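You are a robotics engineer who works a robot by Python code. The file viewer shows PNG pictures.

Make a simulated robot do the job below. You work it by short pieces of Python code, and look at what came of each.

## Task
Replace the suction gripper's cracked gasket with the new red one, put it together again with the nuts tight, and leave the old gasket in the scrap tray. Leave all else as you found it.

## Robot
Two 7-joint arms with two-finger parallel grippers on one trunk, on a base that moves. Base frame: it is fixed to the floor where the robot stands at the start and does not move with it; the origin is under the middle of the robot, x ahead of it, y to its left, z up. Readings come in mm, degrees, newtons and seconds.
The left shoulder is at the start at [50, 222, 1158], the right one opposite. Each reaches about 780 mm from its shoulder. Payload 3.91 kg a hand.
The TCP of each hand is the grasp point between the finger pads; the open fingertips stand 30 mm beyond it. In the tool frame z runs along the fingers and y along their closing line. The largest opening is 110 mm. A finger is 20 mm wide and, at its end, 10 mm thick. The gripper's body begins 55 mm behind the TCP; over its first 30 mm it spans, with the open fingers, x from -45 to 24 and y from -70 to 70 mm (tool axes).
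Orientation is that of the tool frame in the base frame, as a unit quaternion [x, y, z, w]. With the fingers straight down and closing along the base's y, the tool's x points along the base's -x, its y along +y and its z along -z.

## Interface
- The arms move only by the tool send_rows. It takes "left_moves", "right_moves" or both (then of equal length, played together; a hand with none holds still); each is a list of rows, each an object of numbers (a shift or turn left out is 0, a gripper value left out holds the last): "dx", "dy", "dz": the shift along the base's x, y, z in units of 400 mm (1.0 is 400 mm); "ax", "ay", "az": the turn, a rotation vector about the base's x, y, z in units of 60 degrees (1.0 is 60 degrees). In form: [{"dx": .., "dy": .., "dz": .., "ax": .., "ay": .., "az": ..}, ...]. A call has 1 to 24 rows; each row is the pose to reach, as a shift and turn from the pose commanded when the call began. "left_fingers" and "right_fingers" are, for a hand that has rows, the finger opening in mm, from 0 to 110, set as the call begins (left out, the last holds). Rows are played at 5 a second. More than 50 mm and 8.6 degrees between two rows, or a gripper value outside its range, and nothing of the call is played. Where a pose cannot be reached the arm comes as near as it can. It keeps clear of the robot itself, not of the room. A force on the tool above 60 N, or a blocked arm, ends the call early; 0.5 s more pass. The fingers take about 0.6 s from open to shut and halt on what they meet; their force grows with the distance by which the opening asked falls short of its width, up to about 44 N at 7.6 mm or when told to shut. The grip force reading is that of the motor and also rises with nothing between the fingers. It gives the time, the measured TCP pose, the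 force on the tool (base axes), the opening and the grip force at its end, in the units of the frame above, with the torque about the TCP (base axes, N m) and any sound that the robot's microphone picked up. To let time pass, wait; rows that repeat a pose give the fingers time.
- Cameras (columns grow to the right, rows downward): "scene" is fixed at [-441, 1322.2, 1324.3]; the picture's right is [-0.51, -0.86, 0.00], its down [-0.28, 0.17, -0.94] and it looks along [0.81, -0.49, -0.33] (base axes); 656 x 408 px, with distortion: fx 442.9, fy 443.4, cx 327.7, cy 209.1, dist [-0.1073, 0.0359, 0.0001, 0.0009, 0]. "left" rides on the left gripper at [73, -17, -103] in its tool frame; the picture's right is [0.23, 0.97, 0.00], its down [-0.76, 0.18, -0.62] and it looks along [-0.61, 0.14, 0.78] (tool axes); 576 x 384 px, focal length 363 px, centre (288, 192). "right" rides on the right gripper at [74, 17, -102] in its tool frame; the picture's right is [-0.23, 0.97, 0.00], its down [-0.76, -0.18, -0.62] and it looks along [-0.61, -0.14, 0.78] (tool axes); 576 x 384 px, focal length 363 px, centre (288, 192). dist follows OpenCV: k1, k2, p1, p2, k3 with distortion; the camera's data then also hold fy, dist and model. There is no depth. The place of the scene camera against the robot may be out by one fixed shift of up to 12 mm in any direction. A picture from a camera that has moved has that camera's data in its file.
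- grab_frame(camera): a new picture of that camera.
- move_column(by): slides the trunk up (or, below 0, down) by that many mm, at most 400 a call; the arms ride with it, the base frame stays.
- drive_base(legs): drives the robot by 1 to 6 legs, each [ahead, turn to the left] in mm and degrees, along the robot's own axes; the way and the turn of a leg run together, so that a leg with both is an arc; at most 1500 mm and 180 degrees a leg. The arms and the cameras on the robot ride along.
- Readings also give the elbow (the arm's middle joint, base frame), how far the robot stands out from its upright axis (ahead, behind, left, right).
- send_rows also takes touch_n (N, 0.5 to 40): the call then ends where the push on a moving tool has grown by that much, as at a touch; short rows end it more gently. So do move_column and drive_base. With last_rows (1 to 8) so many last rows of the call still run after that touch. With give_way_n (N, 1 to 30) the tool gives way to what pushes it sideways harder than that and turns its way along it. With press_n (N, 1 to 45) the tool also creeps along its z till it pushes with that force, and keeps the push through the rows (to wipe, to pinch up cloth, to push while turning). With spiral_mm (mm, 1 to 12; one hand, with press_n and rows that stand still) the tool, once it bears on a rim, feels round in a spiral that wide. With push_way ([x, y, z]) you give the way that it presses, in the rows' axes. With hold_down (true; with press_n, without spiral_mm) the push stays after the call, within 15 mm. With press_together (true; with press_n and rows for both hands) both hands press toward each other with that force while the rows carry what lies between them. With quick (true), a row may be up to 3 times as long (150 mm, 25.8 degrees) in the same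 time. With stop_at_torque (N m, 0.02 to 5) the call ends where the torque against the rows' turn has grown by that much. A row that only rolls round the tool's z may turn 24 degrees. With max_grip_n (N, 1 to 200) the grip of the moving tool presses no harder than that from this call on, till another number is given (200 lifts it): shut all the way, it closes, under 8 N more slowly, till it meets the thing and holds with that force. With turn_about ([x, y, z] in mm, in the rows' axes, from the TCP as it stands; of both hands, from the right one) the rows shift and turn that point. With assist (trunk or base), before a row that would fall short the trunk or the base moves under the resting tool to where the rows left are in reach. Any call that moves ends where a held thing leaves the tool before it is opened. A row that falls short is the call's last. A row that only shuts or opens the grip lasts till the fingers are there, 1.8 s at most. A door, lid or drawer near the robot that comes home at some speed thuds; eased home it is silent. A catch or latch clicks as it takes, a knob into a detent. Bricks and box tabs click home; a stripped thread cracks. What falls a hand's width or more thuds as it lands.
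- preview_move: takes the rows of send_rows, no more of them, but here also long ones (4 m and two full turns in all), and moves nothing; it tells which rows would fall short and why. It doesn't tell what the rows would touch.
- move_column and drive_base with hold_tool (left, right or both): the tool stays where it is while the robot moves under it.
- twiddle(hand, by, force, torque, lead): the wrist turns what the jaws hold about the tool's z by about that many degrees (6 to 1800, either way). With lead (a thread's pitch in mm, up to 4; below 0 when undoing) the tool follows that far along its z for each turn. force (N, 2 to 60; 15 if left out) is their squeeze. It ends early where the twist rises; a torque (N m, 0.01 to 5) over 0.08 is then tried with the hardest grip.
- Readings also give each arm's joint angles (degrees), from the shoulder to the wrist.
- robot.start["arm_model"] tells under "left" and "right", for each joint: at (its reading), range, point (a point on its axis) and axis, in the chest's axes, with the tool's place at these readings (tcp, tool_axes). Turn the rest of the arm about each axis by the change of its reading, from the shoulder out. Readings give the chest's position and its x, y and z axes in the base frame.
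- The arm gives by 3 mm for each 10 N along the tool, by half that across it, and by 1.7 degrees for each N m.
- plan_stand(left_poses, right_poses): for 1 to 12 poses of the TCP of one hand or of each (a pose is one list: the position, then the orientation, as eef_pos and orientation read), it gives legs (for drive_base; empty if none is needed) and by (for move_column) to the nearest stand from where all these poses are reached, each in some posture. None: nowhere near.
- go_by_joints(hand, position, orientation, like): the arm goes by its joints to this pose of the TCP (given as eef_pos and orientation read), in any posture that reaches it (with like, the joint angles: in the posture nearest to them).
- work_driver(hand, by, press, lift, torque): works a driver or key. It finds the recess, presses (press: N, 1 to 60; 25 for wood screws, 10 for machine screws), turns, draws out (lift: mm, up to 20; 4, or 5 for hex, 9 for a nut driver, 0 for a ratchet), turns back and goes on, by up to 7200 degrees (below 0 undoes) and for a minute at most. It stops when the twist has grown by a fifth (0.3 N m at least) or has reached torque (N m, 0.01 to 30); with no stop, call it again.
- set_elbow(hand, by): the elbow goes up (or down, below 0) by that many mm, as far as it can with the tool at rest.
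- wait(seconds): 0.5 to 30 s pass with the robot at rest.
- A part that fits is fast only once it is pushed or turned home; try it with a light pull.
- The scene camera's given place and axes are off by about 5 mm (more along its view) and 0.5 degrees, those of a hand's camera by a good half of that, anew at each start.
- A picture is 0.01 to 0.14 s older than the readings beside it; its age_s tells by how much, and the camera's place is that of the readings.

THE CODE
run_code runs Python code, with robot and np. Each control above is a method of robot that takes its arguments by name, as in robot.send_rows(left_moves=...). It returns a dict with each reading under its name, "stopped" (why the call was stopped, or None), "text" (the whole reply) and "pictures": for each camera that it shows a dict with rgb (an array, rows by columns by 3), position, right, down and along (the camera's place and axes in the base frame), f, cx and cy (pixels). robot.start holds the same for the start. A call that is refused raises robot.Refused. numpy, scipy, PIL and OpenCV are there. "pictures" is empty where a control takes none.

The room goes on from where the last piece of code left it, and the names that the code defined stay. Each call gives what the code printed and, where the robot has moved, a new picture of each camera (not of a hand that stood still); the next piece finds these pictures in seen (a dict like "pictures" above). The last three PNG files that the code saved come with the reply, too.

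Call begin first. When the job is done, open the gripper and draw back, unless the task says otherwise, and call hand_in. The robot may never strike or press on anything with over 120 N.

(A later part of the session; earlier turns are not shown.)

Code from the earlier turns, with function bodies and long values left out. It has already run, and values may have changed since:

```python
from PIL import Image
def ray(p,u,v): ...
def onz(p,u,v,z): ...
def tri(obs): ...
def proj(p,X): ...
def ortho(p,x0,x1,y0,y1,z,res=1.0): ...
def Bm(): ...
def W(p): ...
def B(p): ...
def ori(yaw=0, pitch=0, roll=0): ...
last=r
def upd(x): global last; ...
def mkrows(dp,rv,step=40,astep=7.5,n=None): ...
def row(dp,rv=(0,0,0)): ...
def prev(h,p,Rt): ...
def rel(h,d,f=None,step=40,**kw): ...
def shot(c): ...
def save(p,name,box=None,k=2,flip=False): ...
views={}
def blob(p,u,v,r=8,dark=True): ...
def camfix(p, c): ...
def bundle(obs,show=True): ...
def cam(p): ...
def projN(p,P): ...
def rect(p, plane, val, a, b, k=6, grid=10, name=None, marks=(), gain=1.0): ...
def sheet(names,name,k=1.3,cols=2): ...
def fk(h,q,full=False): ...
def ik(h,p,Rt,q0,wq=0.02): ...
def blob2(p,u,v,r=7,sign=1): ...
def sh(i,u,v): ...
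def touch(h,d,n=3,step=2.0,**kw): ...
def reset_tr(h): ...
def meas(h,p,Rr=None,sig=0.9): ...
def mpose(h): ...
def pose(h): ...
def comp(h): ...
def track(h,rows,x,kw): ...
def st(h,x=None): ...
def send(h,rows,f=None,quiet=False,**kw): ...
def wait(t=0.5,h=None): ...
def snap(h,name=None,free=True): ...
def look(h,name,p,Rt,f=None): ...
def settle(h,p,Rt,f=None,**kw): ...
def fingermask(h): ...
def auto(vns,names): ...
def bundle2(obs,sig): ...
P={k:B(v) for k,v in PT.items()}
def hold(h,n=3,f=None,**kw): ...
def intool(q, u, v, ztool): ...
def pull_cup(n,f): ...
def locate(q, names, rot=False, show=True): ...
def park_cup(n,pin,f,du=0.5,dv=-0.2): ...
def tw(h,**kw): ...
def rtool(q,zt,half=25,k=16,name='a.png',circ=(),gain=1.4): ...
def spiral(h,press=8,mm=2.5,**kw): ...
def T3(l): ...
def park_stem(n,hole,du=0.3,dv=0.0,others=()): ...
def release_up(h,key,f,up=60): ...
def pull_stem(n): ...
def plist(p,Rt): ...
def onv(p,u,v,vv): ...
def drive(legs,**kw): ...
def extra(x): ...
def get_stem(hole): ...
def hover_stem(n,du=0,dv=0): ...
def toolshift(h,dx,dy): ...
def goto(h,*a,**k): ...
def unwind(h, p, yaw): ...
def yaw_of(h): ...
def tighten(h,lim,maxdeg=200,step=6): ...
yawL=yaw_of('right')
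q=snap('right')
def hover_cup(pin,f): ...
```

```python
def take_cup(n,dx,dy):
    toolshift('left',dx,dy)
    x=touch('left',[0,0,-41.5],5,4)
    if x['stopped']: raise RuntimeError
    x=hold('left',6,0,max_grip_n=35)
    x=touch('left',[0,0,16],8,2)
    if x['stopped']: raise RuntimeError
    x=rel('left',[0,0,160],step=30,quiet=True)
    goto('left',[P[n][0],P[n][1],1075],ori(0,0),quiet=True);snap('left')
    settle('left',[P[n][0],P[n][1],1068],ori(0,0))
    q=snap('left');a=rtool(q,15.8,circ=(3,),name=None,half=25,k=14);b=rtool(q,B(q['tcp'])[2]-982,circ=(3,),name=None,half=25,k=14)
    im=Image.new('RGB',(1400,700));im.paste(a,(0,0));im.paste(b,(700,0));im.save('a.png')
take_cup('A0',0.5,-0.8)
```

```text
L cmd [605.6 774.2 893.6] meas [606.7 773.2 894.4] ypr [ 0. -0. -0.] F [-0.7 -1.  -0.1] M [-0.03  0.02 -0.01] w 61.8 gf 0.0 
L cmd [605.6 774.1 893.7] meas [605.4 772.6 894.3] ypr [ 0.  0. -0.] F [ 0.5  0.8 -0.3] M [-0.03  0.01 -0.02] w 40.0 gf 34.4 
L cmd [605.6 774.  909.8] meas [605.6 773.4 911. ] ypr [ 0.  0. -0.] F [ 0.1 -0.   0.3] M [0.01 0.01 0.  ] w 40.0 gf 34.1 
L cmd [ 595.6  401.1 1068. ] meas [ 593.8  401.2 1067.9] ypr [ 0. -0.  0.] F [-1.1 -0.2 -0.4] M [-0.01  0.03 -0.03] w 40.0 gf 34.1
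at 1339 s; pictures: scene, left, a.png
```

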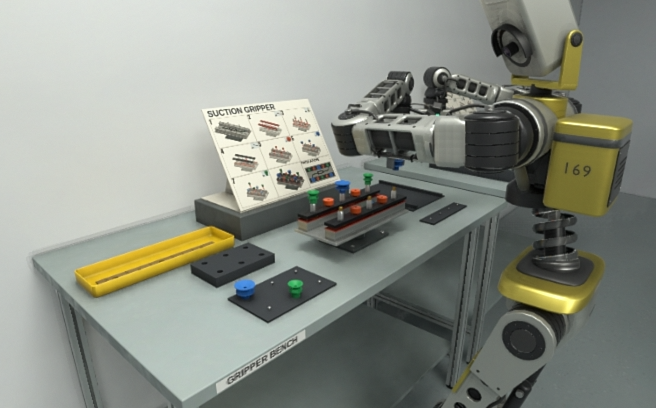

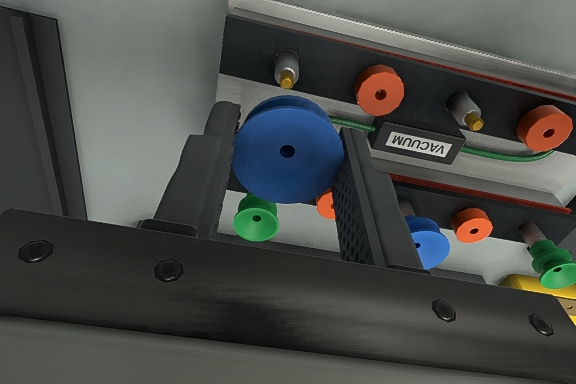

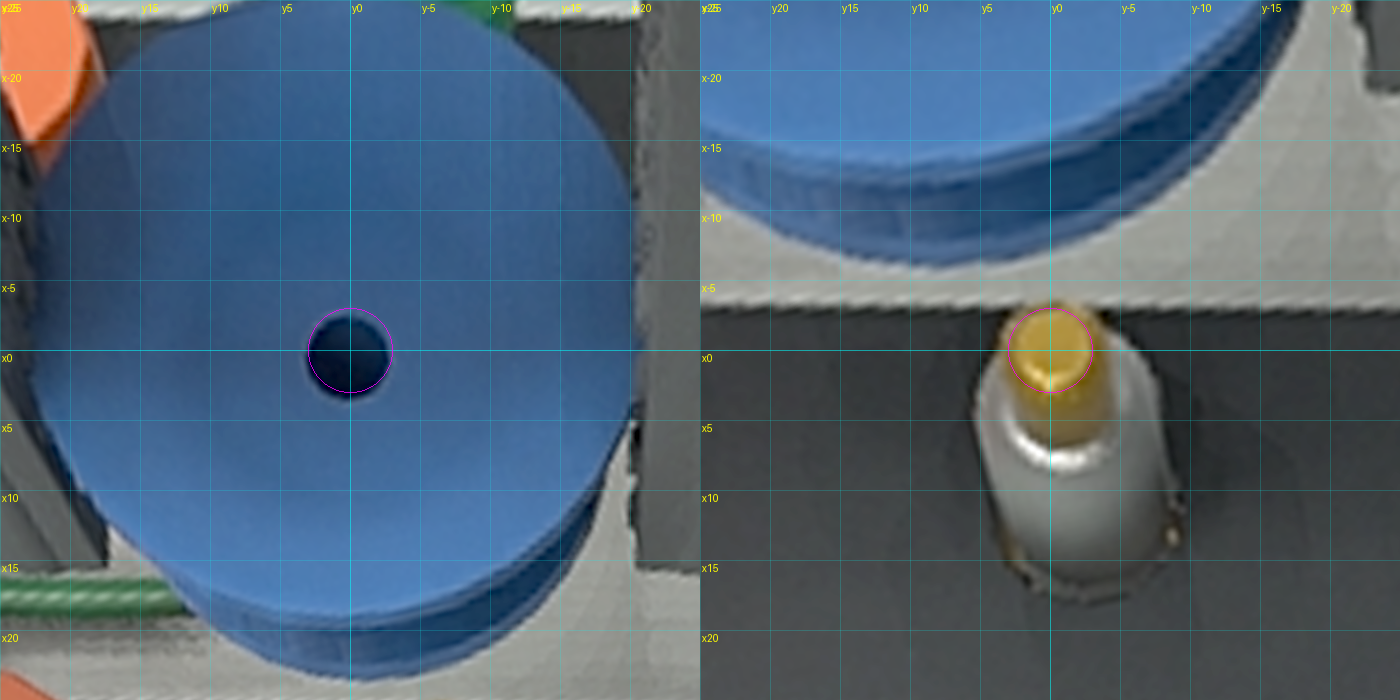

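```python
def push_cup(dx,dy,fmax=24):
    toolshift('left',dx,dy)
    x=touch('left',[0,0,-42],4,4)
    if x['stopped']: raise RuntimeError
    x=touch('left',[0,0,-20],4,1.0)
    for i in range(12):
        x=send('left',[row([0,0,-1.0])]*3)
        if x['left_contact_force'][2]>fmax or np.hypot(*x['left_contact_force'][:2])>8: break
push_cup(-1.0,0)
```

```text
L cmd [ 596.9  401.4 1026.1] meas [ 598.3  402.5 1026. ] ypr [ 0.  0. -0.] F [-0.4  0.2  0. ] M [-0.01 -0.02  0.01] w 40.0 gf 34.7 
L cmd [ 596.9  401.3 1017.1] meas [ 597.   400.7 1017.1] ypr [ 0.  0. -0.] F [-1.3  0.7 -0.3] M [0.01 0.05 0.05] w 40.0 gf 34.5 STOP: stopped in row 12 (left hand): the force on the tool changed by as much as was asked; the commanded pose now l
L cmd [ 596.9  401.3 1016.1] meas [ 597.2  400.9 1016.8] ypr [ 0.  0. -0.] F [-2.1 -1.1  1.1] M [-0.05  0.06  0.  ] w 40.0 gf 34.3 
L cmd [ 597.   401.3 1015.6] meas [ 598.   400.7 1016.4] ypr [ 0. -0. -0.] F [-2.2 -1.4  0.2] M [-0.06  0.09 -0.02] w 40.0 gf 34.5 
L cmd [ 597.   401.3 1014.5] meas [ 597.3  401.6 1014.4] ypr [ 0. -0. -0.] F [-1.   0.6  0.7] M [-0.02  0.01  0.03] w 40.0 gf 33.7 
L cmd [ 597.   401.3 1013.5] meas [ 597.5  401.1 1014. ] ypr [ 0. -0. -0.] F [-0.6  0.6  0.6] M [-0.   -0.01  0.  ] w 40.0 gf 34.2 
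L cmd [ 597.   401.3 1012.4] meas [ 597.3  401.3 1012.4] ypr [ 0. -0. -0.] F [-1.2 -1.4  1.2] M [-0.08  0.11  0.  ] w 40.0 gf 34.0 
L cmd [ 597.1  401.4 1011.2] meas [ 597.2  401.7 1010.2] ypr [ 0. -0. -0.] F [-1.4 -1.9  1. ] M [-0.05  0.06  0.  ] w 40.0 gf 34.3 
L cmd [ 597.1  401.3 1010.1] meas [ 597.6  400.8 1009.7] ypr [ 0.1 -0.  -0. ] F [-1.3  0.2  1. ] M [-0.03  0.11 -0.01] w 40.0 gf 33.9 
L cmd [ 597.1  401.3 1009.1] meas [ 597.3  400.5 1009.4] ypr [ 0.1 -0.  -0. ] F [-1.   0.   1.1] M [-0.02  0.02  0.02] w 40.0 gf 33.9 
L cmd [ 597.1  401.3 1008.1] meas [ 598.4  401.8 1008.6] ypr [ 0.1 -0.  -0. ] F [-2.4  1.6  2. ] M [0.05 0.09 0.01] w 40.0 gf 34.0 
L cmd [ 597.1  401.3 1007.1] meas [ 598.3  401.9 1008.6] ypr [ 0.1 -0.  -0. ] F [-0.1  0.7  3.8] M [-0.02  0.03 -0.01] w 40.0 gf 34.2 
L cmd [ 597.1  401.3 1006.1] meas [ 598.1  402.3 1008.8] ypr [ 0.1 -0.  -0. ] F [-2.4  0.1  6. ] M [-0.07  0.02  0.  ] w 40.0 gf 34.0 
   >> heard: snap
L cmd [ 597.1  401.3 1005.1] meas [ 598.   402.3 1008.8] ypr [ 0.1 -0.  -0. ] F [-0.7  0.1  5.8] M [-0.04  0.04 -0.01] w 40.0 gf 34.4
at 1354 s; pictures: scene, left
```

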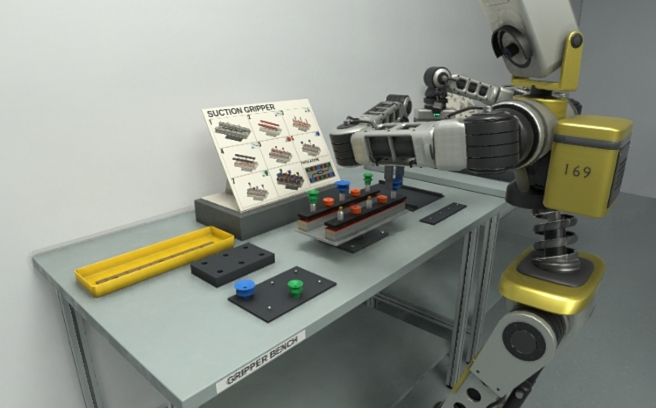

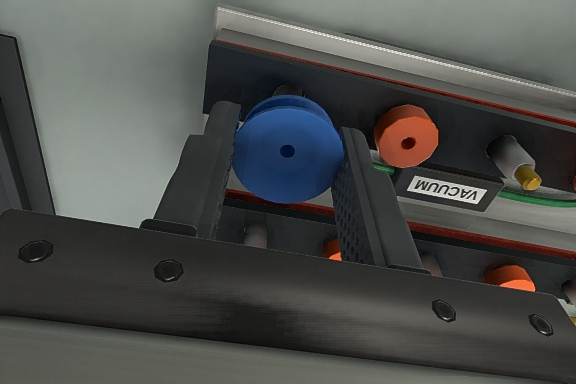

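```python
def finish_cup(f):
    for i in range(3):
        x=send('left',[row([0,0,-1.0])]*3)
        if x['left_contact_force'][2]>10: break
    for i in range(12):
        x=send('left',[row([0,0,0.8])]*3,quiet=True);print(x['left_contact_force'][2],x['left_eef_pos'][2],end='; ')
        if x['left_contact_force'][2]<-2.3: break
    print()
    x=rel('left',[0,0,-1.0],quiet=True)
    x=hold('left',3,f)
    x=touch('left',[0,0,40],5,4)
    x=rel('left',[0,0,25],quiet=True)
finish_cup(62)
q=snap('left');rtool(q,B(q['tcp'])[2]-994.5,circ=(3,),name='b.png',half=30,k=12)
hover_cup('P5',62)
```

```text
L cmd [ 597.1  401.3 1004.1] meas [ 598.   402.3 1008.8] ypr [ 0.1 -0.  -0. ] F [-1.8 -0.6  8.9] M [-0.    0.02  0.03] w 40.0 gf 33.9 
L cmd [ 597.1  401.3 1003.1] meas [ 598.   402.2 1008.8] ypr [ 0.1 -0.  -0. ] F [-0.7  1.4 10.2] M [ 0.01  0.03 -0.02] w 40.0 gf 34.0 
7.9 1008.8; 8.0 1008.8; 6.1 1008.8; 4.6 1008.8; 2.6 1008.8; 3.2 1008.8; -0.6 1008.8; -2.5 1008.8; 
L cmd [ 597.2  401.4 1008.5] meas [ 598.2  402.3 1009.3] ypr [ 0. -0. -0.] F [ 0.7 -0.7  0.1] M [ 0.01 -0.    0.  ] w 62.2 gf 0.2 
L cmd [ 597.2  401.5 1048.7] meas [ 597.5  402.5 1049.8] ypr [ 0.  -0.  -0.1] F [ 0.2 -0.1 -0.2] M [-0.02  0.03  0.02] w 62.2 gf 0.2 
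L cmd [605.6 919.3 935.1] meas [605.4 919.4 936.1] ypr [-0.  0. -0.] F [-0.5 -0.5  0.5] M [-0.   -0.04 -0.01] w 62.2 gf 0.1
at 1373 s; pictures: scene, left, b.png, a.png
```

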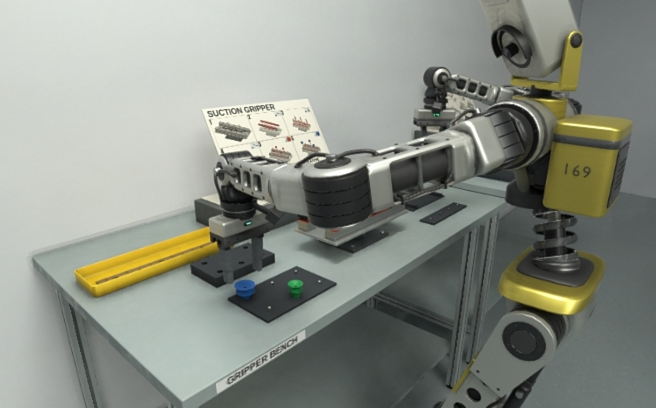

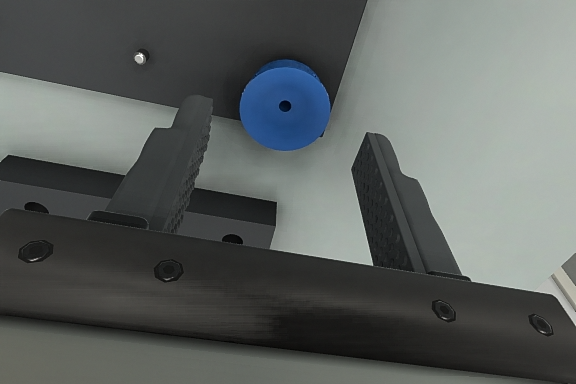

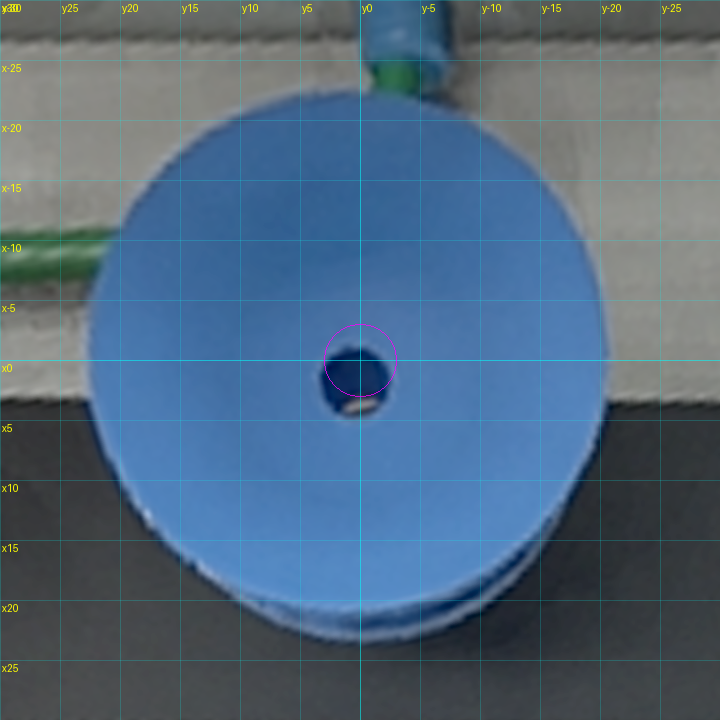

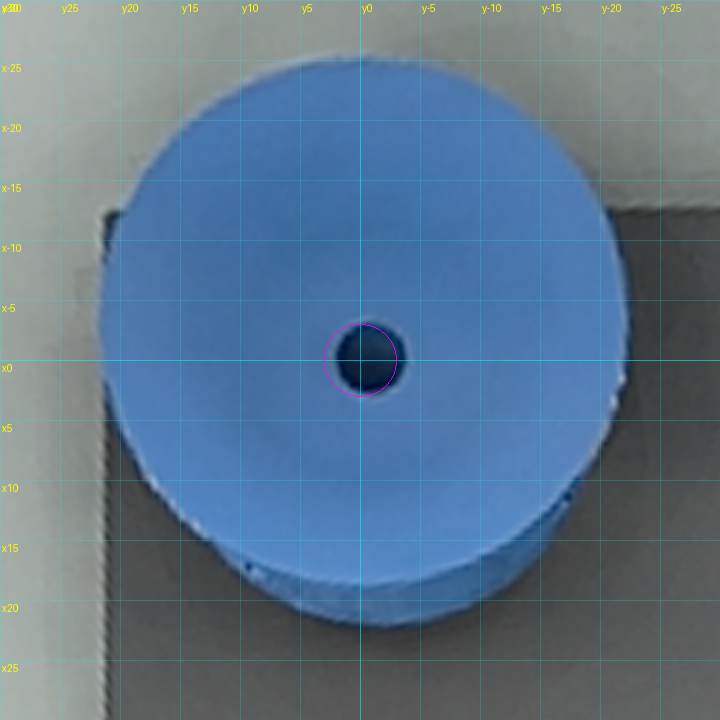

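```python
take_cup('A4',-0.3,-0.8)
```

```text
L cmd [606.  918.8 893.7] meas [607.  920.1 893.6] ypr [-0.1  0.  -0.1] F [-0.4 -0.1  0.1] M [-0.02 -0.03 -0.01] w 62.2 gf 0.1 
L cmd [606.1 919.  893.8] meas [606.7 919.9 894.8] ypr [-0.1  0.1 -0.1] F [ 0.1  0.2 -0.3] M [-0.02  0.02 -0.03] w 40.2 gf 32.4 
L cmd [606.2 919.  909.9] meas [606.9 919.  910.6] ypr [-0.1  0.1 -0.1] F [0.8 0.2 0.2] M [ 0.   -0.02 -0.01] w 40.2 gf 33.4 
L cmd [ 594.9  631.6 1068.1] meas [ 596.   631.2 1068.5] ypr [-0. -0.  0.] F [0.7 0.6 0.1] M [-0.03 -0.01 -0.02] w 40.2 gf 32.7
at 1385 s; pictures: scene, left, a.png
```

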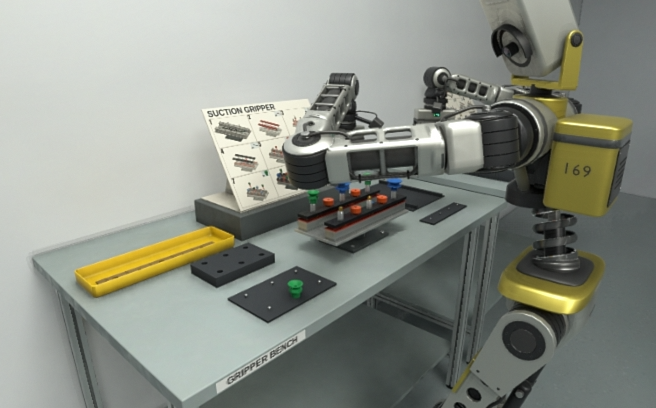

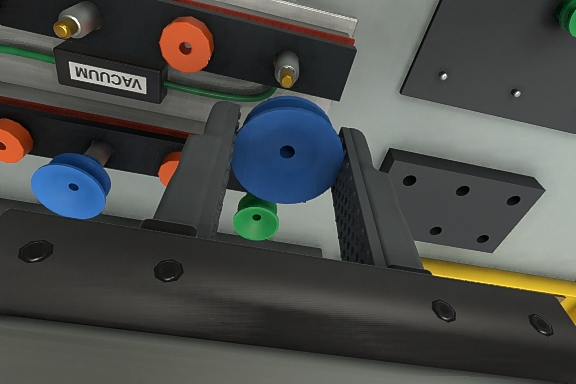

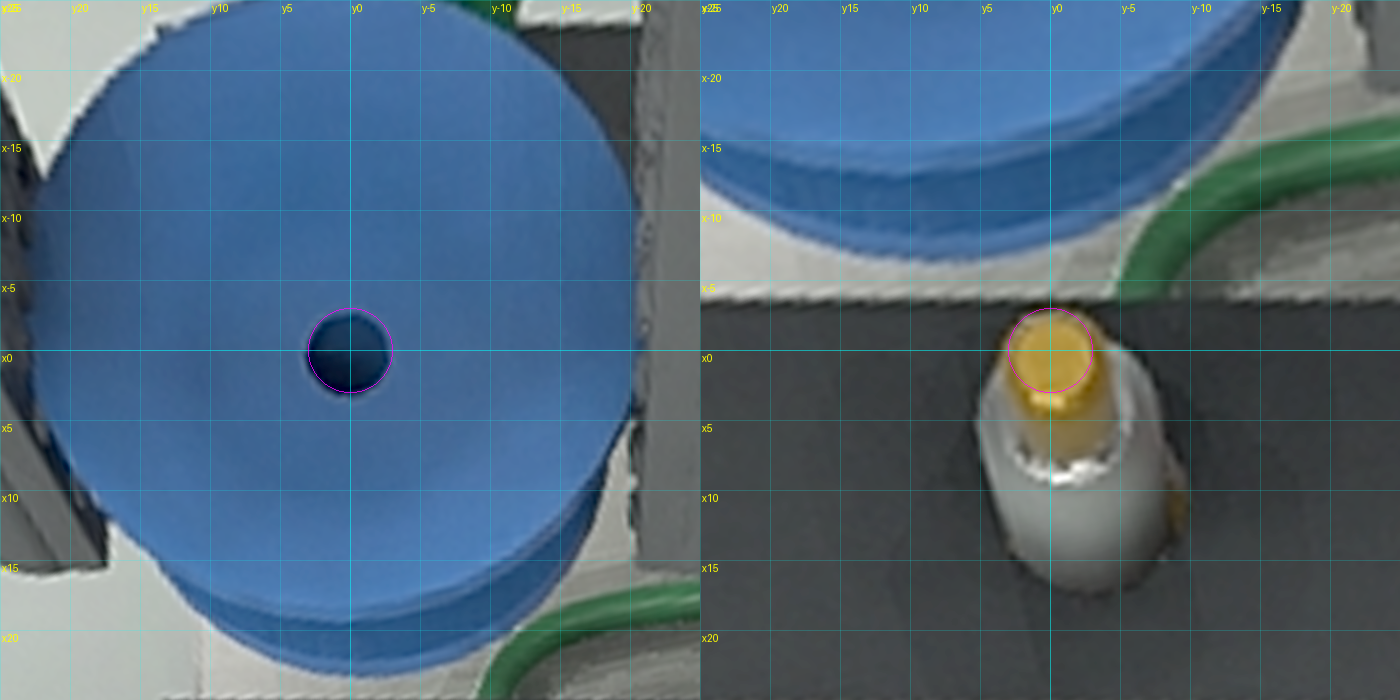

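```python
def push_cup(dx,dy,fmax=16):
    toolshift('left',dx,dy)
    x=touch('left',[0,0,-42],4,4)
    if x['stopped']: raise RuntimeError
    x=touch('left',[0,0,-20],4,1.0);sn='snap' in x['text']
    for i in range(18):
        if sn: break
        x=send('left',[row([0,0,-1.0])]*3,quiet=True);sn='snap' in x['text'];print(B(x['left_contact_force']),x['left_eef_pos'][2],end='; ')
        if x['left_contact_force'][2]>fmax or np.hypot(*x['left_contact_force'][:2])>8: break
    print();st('left');return sn
if push_cup(0.2,0):
    finish_cup(62)
    hover_cup('P1',48)
```

```text
L cmd [ 594.8  631.3 1025.9] meas [ 594.5  630.6 1025.2] ypr [-0.  -0.   0.1] F [-0.6 -0.1 -0.7] M [-0.04 -0.02 -0.02] w 40.2 gf 32.4 
L cmd [ 594.9  631.2 1019.5] meas [ 596.   630.6 1019.5] ypr [-0.  -0.   0.1] F [1.  0.6 1. ] M [-0.   -0.01  0.  ] w 40.2 gf 32.8 STOP: stopped in row 11 (left hand): the force on the tool changed by as much as was asked; the commanded pose now l
[-0.4  0.7  2.1] 1019.5; [-0.9  0.6  4.5] 1019.5; [-1.1  1.1  6.5] 1019.4; [ 0.9 -0.9  8.8] 1019.4; [-0.9  0.1 11.1] 1019.3; [-0.2  0.9 12.1] 1019.3; [-0.5  0.5 13.8] 1019.3; [-1.9  0.8 17. ] 1019.3; 
L cmd [ 594.9  631.2 1011.5] meas [ 596.1  630.1 1019.3] ypr [-0.  -0.   0.1] F [-1.9  0.8 17. ] M [ 0.12  0.06 -0.02] w 40.2 gf 32.0
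at 1397 s; pictures: scene, left
```

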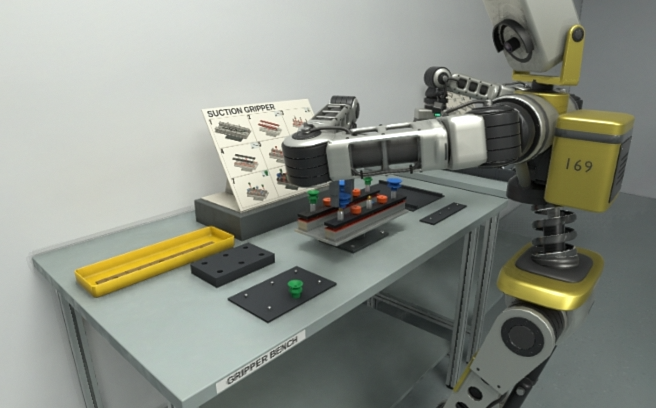

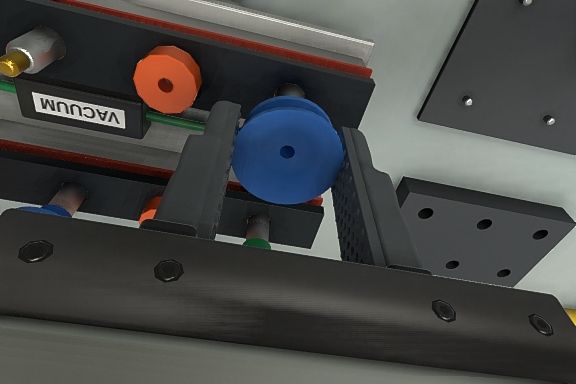

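```python
x=rel('left',[0,0,11],step=3);wait(0.5,'left')
q=snap('left');a=rtool(q,15.8,circ=(3,),name=None,half=25,k=14);b=rtool(q,B(q['tcp'])[2]-950,circ=(7,),name=None,half=25,k=14,gain=2.2)
im=Image.new('RGB',(1400,700));im.paste(a,(0,0));im.paste(b,(700,0));im.save('a.png')
locate(q,['A3'])
```

```text
L cmd [ 594.9  631.1 1021.9] meas [ 594.8  630.2 1021.3] ypr [-0.  -0.   0.1] F [ 0.7 -0.5  0.3] M [ 0.01  0.03 -0.02] w 40.2 gf 32.9 
L cmd [ 594.9  631.1 1021.9] meas [ 594.9  630.2 1021.3] ypr [-0.  -0.   0.1] F [-0.1  0.8  0.4] M [-0.01 -0.02 -0.03] w 40.2 gf 32.4 
true tcp [ 594.7  629.9 1021.9] shift [-0.1 -1.1  0.2] ['A3'] [-0. -0.]
at 1398 s; pictures: scene, a.png
```

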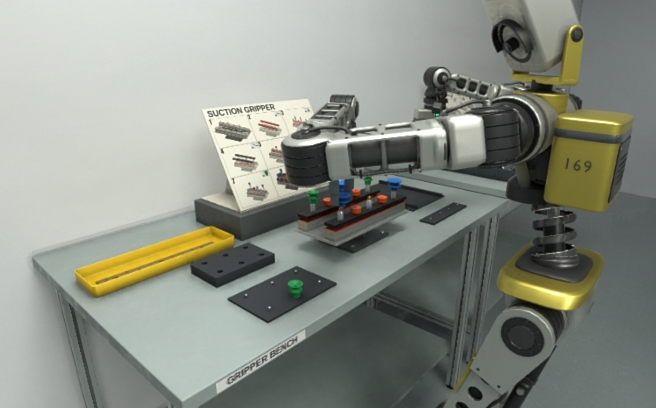

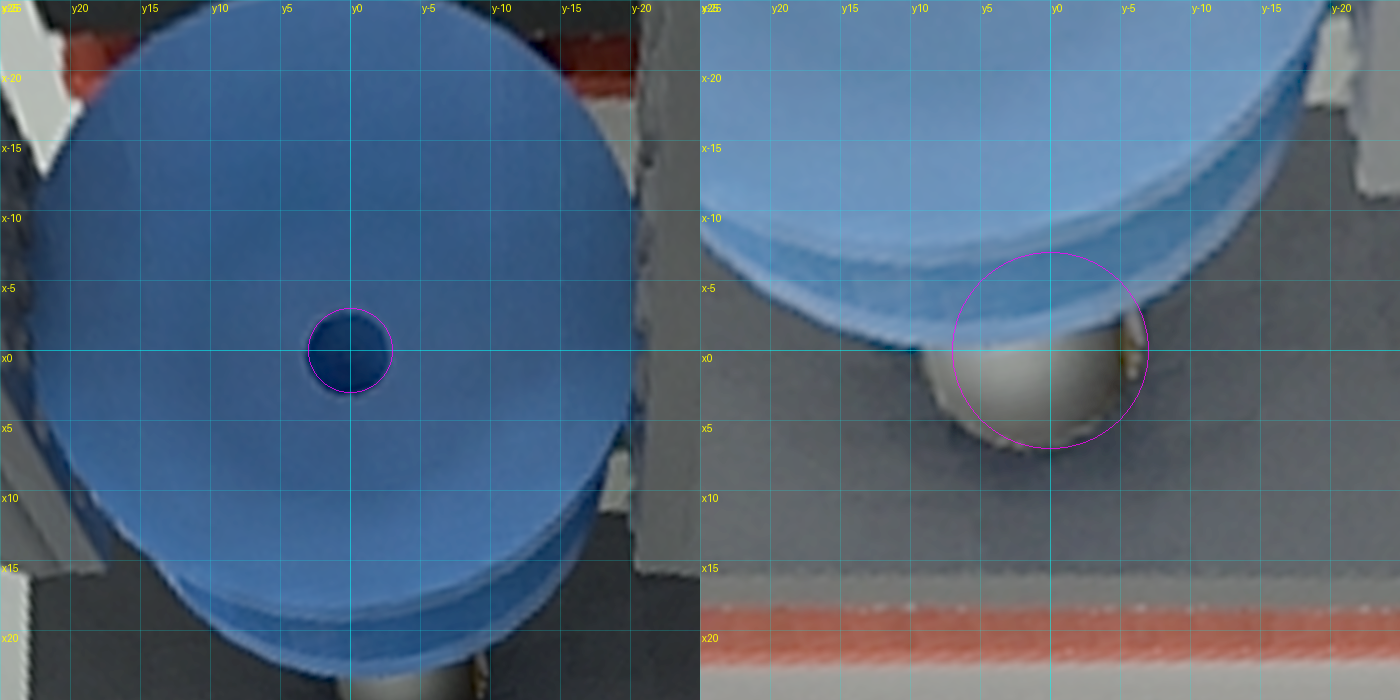

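```python
def push2(fmax=14):
    x=touch('left',[0,0,-14],4,1.0);sn='snap' in x['text']
    for i in range(18):
        if sn: break
        x=send('left',[row([0,0,-1.0])]*3,quiet=True);sn='snap' in x['text'];print(B(x['left_contact_force']),x['left_eef_pos'][2],end='; ')
        fz=x['left_contact_force'][2]
        if fz>fmax or np.hypot(*x['left_contact_force'][:2])>8 or (fz>7 and x['left_eef_pos'][2]>1016): break
    print();st('left');return sn
toolshift('left',-0.4,1.6);wait(0.5)
q=snap('left');b=rtool(q,B(q['tcp'])[2]-950,circ=(7,),name='b.png',half=25,k=12,gain=2.2)
if push2():
    finish_cup(62)
    hover_cup('P1',48)
```

```text
L cmd [ 595.1  632.5 1019.2] meas [ 594.2  632.1 1019.2] ypr [-0. -0.  0.] F [0.6 0.3 0.4] M [-0.04  0.02  0.05] w 40.2 gf 32.6 STOP: stopped in row 6 (left hand): the force on the tool changed by as much as was asked; the commanded pose now li
[-0.  -0.1  2.8] 1019.1; [-1.   0.6  5.2] 1019.1; [-0.1  0.8  6.6] 1019.0; [-0.8  0.4  8.2] 1018.9; 
L cmd [ 595.1  632.5 1015.2] meas [ 594.3  631.8 1018.9] ypr [-0. -0.  0.] F [-0.8  0.4  8.2] M [ 0.03 -0.03  0.02] w 40.2 gf 32.7
at 1404 s; pictures: scene, b.png
```

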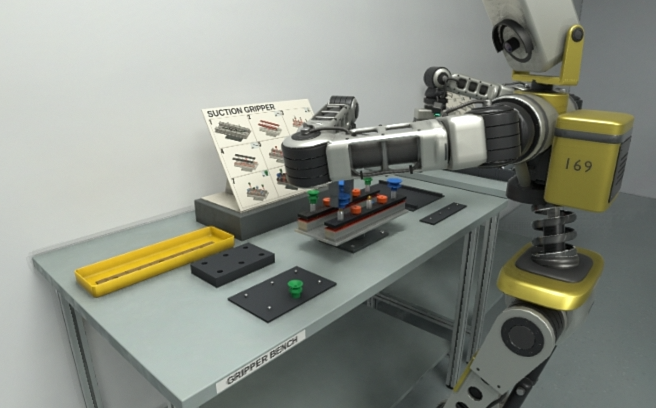

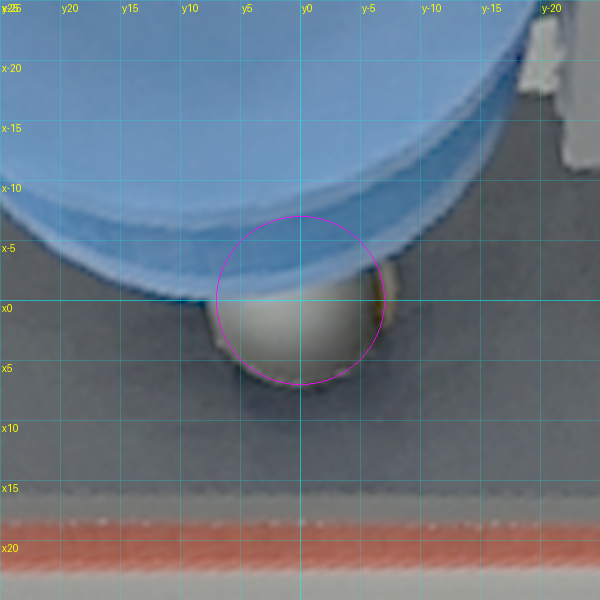

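```python
x=rel('left',[0,0,3.5],quiet=True)
x=spiral('left',10,2.5)
wait(0.5,'left')
q=snap('left');b=rtool(q,last['left_eef_pos'][2]-950,circ=(7,),name='b.png',half=25,k=12,gain=2.2)
```

```text
>> the left tool went since the first touch: [1.8, 0.1, -9.5] | heard: snap
L cmd [ 596.2  631.  1009.2] meas [ 596.2  631.  1009.2] ypr [-0. -0.  0.] F [0.8 0.3 0.2] M [-0.04  0.02  0.02] w 40.2 gf 33.3 STOP: stopped in row 3 (left hand): it sank and bears again, or is held from two sides; the commanded pose is now th
L cmd [ 596.2  631.  1009.2] meas [ 596.2  631.  1009.2] ypr [-0. -0.  0.] F [ 1.1 -0.9  0.4] M [-0.03  0.02 -0.01] w 40.2 gf 32.5
at 1407 s; pictures: scene, left, b.png
```

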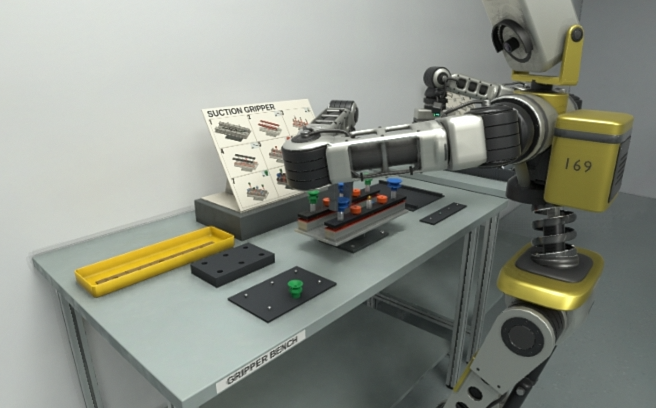

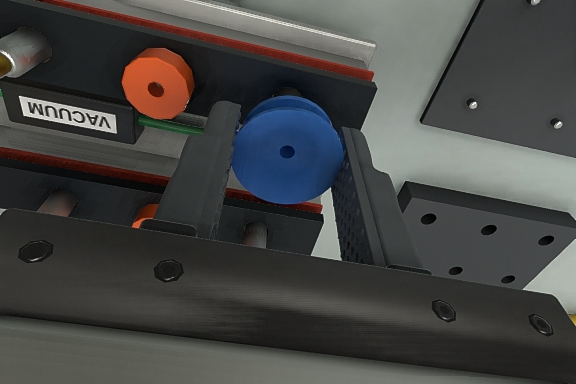

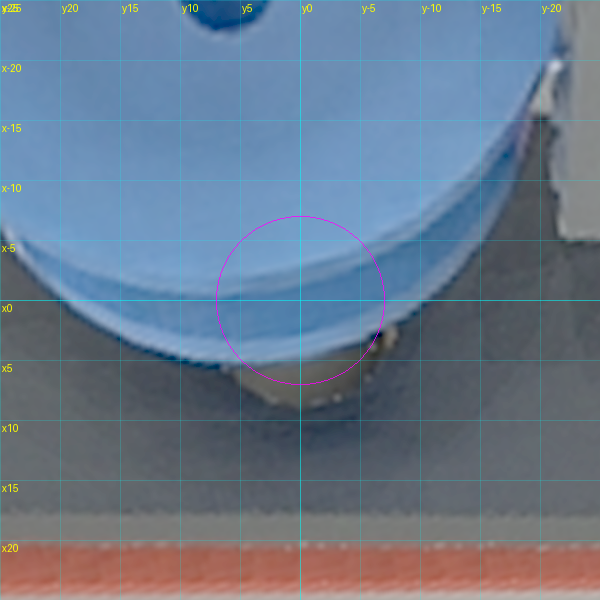

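```python
x=rel('left',[0,0,-1.5],quiet=True)
finish_cup(62)
hover_cup('P1',48)
```

```text
L cmd [ 596.   631.5 1006.7] meas [ 596.3  631.1 1009.2] ypr [-0.   0.1 -0. ] F [-0.6  0.4  7.2] M [-0.05  0.09 -0.01] w 40.2 gf 32.8 
L cmd [ 596.   631.5 1005.7] meas [ 596.2  631.  1009.2] ypr [-0.   0.1 -0. ] F [-1.4  0.3  9.8] M [ 0.01  0.03 -0.01] w 40.2 gf 33.0 
L cmd [ 596.   631.5 1004.7] meas [ 596.2  631.  1009.2] ypr [-0.   0.1 -0. ] F [-1.9 -0.3 10.5] M [0.04 0.03 0.  ] w 40.2 gf 32.6 
8.2 1009.2; 8.8 1009.2; 3.8 1009.2; 4.8 1009.2; 2.2 1009.2; 0.4 1009.2; 0.5 1009.2; -2.9 1009.2; 
L cmd [ 596.   631.5 1010.1] meas [ 596.4  631.1 1009.3] ypr [-0.   0.1 -0. ] F [-0.4  0.3  0.4] M [0.01 0.03 0.02] w 62.1 gf 0.1 
L cmd [ 596.3  631.6 1050.5] meas [ 596.7  631.8 1051.1] ypr [-0.   0.1 -0. ] F [-0.8 -0.6 -0.3] M [-0.02 -0.03  0.01] w 62.1 gf 0.3 
L cmd [533.3 847.1 934.9] meas [533.7 846.1 933.8] ypr [-0.  0. -0.] F [ 0.2 -1.1 -0.1] M [ 0.03  0.01 -0.02] w 48.0 gf 0.0
at 1424 s; pictures: scene, left, a.png
```

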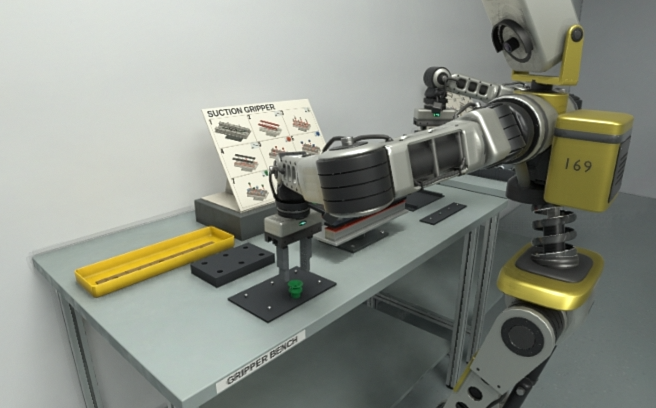

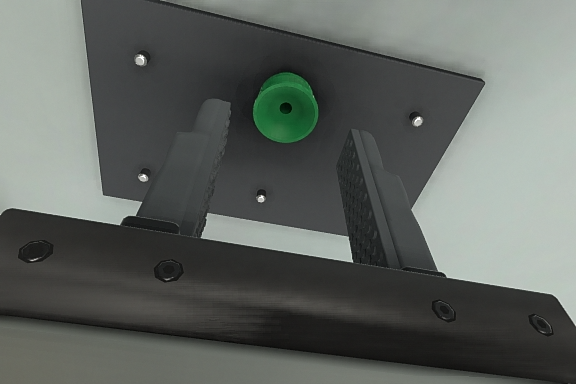

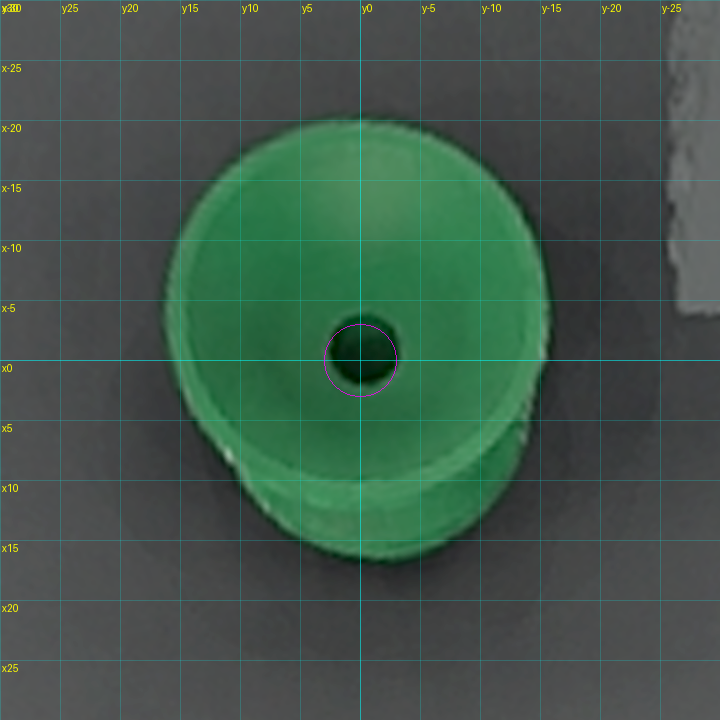

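```python
take_cup('A2',-0.8,-0.3)
```

```text
L cmd [534.2 846.5 893.1] meas [534.5 844.9 892.9] ypr [-0.  0. -0.] F [ 0.5 -0.1  0.2] M [-0.   -0.01  0.02] w 48.0 gf 0.1 
L cmd [534.2 846.5 893.1] meas [534.5 844.9 892.9] ypr [-0.  0. -0.] F [ 1.2 -0.1 -0.3] M [ 0.04 -0.01  0.01] w 28.1 gf 33.0 
L cmd [534.2 846.5 909.2] meas [534.2 846.5 909.8] ypr [-0.  0. -0.] F [ 0.2  0.4 -0.4] M [-0.   -0.01  0.03] w 28.1 gf 33.2 
L cmd [ 595.3  516.3 1067.9] meas [ 595.2  515.8 1067.2] ypr [-0.  0. -0.] F [ 0.4 -0.3  0.4] M [ 0.01 -0.   -0.05] w 28.1 gf 33.6
at 1437 s; pictures: scene, left, a.png
```

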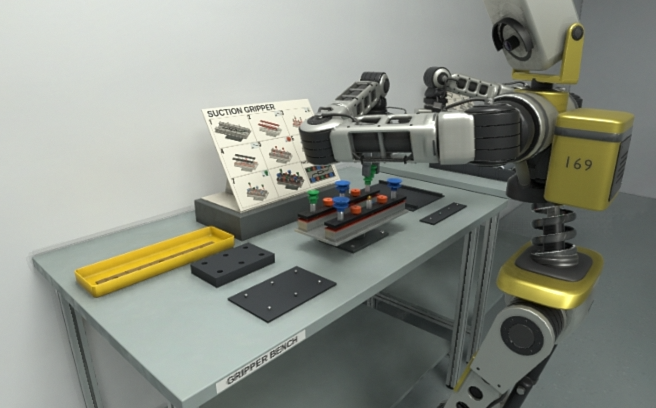

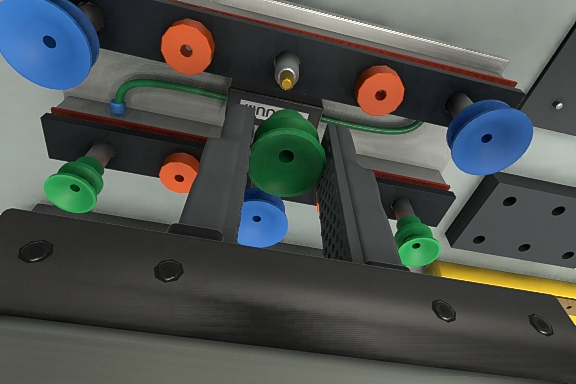

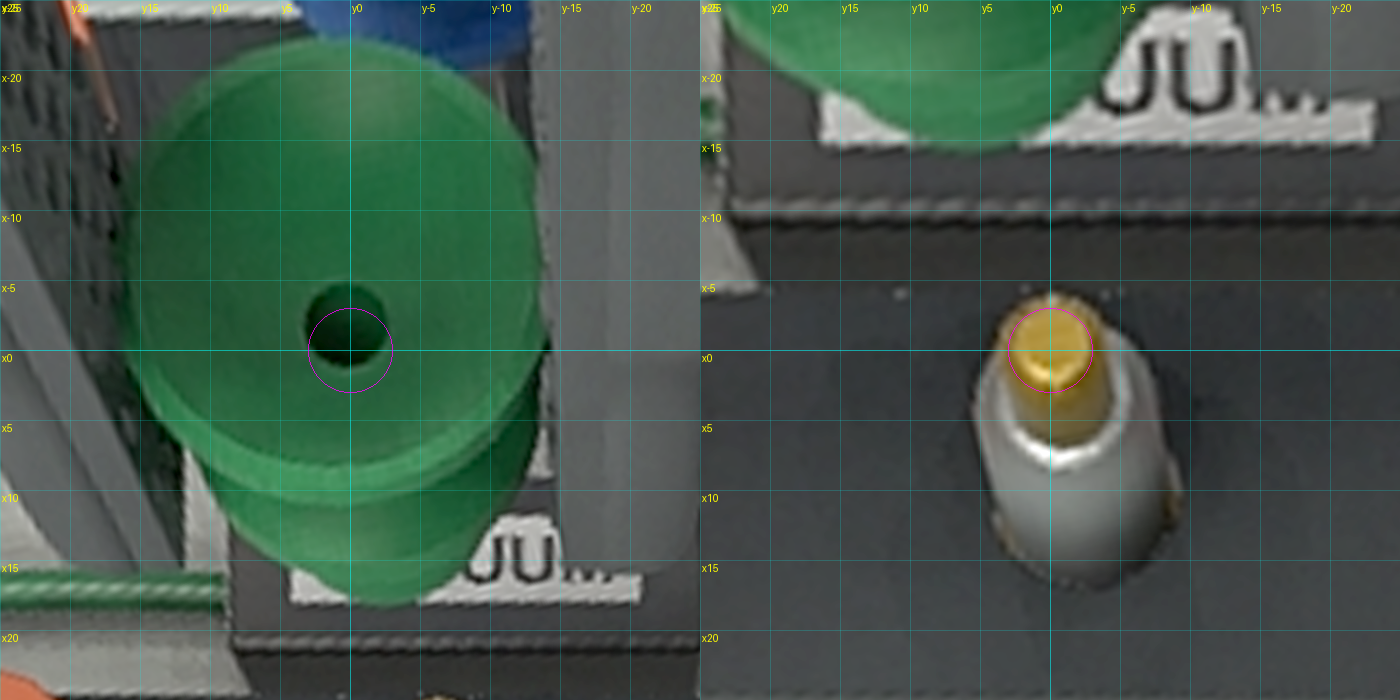

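```python
toolshift('left',-0.1,0)
x=touch('left',[0,0,-42],4,4)
x=touch('left',[0,0,-20],4,1.0);sn='snap' in x['text']
if not sn and x['left_eef_pos'][2]>1014:
    x=spiral('left',10,2.5);sn='snap' in x['text']
elif not sn:
    sn=push2()
print('snapped',sn)
```

```text
L cmd [ 595.2  516.5 1025.6] meas [ 595.   517.9 1024. ] ypr [-0.  0. -0.] F [-0.7 -0.7 -0.5] M [ 0.02 -0.01 -0.01] w 28.1 gf 33.2 
L cmd [ 595.1  516.4 1007.9] meas [ 594.4  515.7 1007.9] ypr [-0.  0.  0.] F [ 0.4 -0.7  0.7] M [ 0.07 -0.02 -0.01] w 28.1 gf 32.7 STOP: stopped in row 20 (left hand): the force on the tool changed by as much as was asked; the commanded pose now l
   >> heard: snap
snapped True
at 1445 s; pictures: scene, left
```

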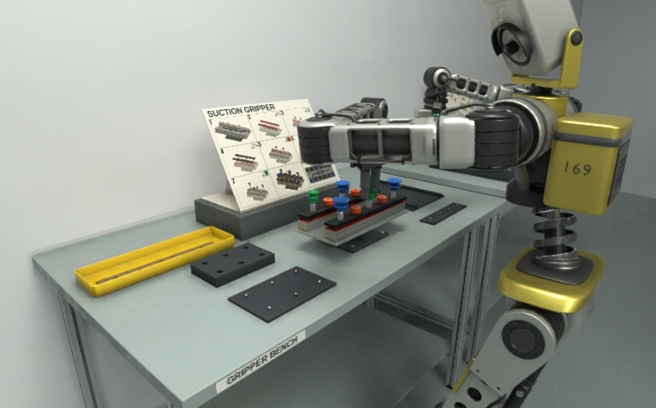

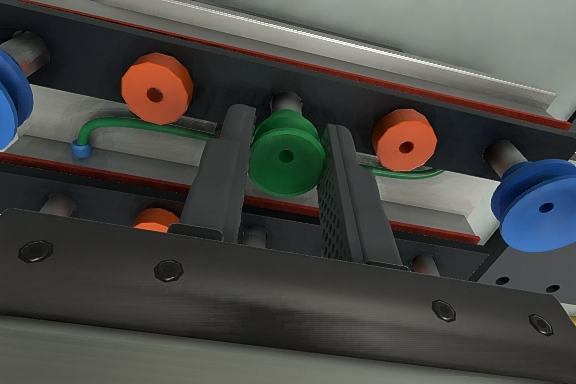

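```python
x=rel('left',[0,0,-1.5],quiet=True)
finish_cup(48)
goto('left',[560,820,1130],ori(0,0),f=110,quiet=True)
goto('right',[560,400,1120],ori(0,0),f=110,quiet=True)
look('right','f1',[560,480,1100],ori(0,0))
goto('right',[500,420,1090],ori(0,15),quiet=True)
look('right','f2',[499,439.5,1010],ori(0,40))
a=rect('r8','u',595.4,(350,530),(915,1015),k=7,gain=1.3);b=rect('f2','u',595.4,(350,530),(915,1015),k=7,gain=1.3)
im=Image.new('RGB',(a.width,a.height*2));im.paste(a,(0,0));im.paste(b,(0,a.height));im.save('a.png')
save(views['f1'],'b.png',box=(0,0,576,290),k=2.6,flip=True)
```

```text
L cmd [ 595.1  516.4 1005.4] meas [ 594.4  515.7 1007.9] ypr [-0.  0.  0.] F [2.1 1.9 4.5] M [0.11 0.02 0.01] w 28.1 gf 33.0 
L cmd [ 595.1  516.4 1004.4] meas [ 594.3  515.9 1007.9] ypr [-0.  0.  0.] F [ 2.2 -2.1  7. ] M [ 0.11  0.03 -0.02] w 28.1 gf 32.5 
L cmd [ 595.1  516.4 1003.4] meas [ 594.3  515.8 1007.9] ypr [-0.  0.  0.] F [1.8 0.9 8.9] M [ 0.16 -0.01  0.02] w 28.1 gf 32.9 
8.5 1007.9; 6.7 1007.9; 3.9 1007.9; 1.4 1007.9; -0.3 1007.9; 1.4 1007.9; -3.1 1007.9; 
L cmd [ 595.1  516.4 1008. ] meas [ 594.4  515.7 1007.9] ypr [-0.  0.  0.] F [0.9 0.1 1.1] M [0.01 0.01 0.  ] w 48.3 gf 0.2 
L cmd [ 595.1  516.4 1048.3] meas [ 595.1  516.  1048.5] ypr [ 0.  0. -0.] F [-0.5  0.4 -0.4] M [ 0.04 -0.02  0.  ] w 48.3 gf 0.1 
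R cmd [ 559.8  480.5 1099.3] meas [ 559.3  481.6 1096.9] ypr [-0.   0.  -0.1] F [-0.   0.2  0.6] M [ 0.01  0.01 -0.01] w 109.7 gf 0.0 
R cmd [ 499.6  439.4 1009.7] meas [ 500.5  439.5 1009.3] ypr [ 0.  40.  -0.1] F [-0.1  0.3 -0.1] M [ 0.01 -0.03  0.  ] w 109.7 gf 0.1
at 1465 s; pictures: scene, right, left, a.png, b.png
```

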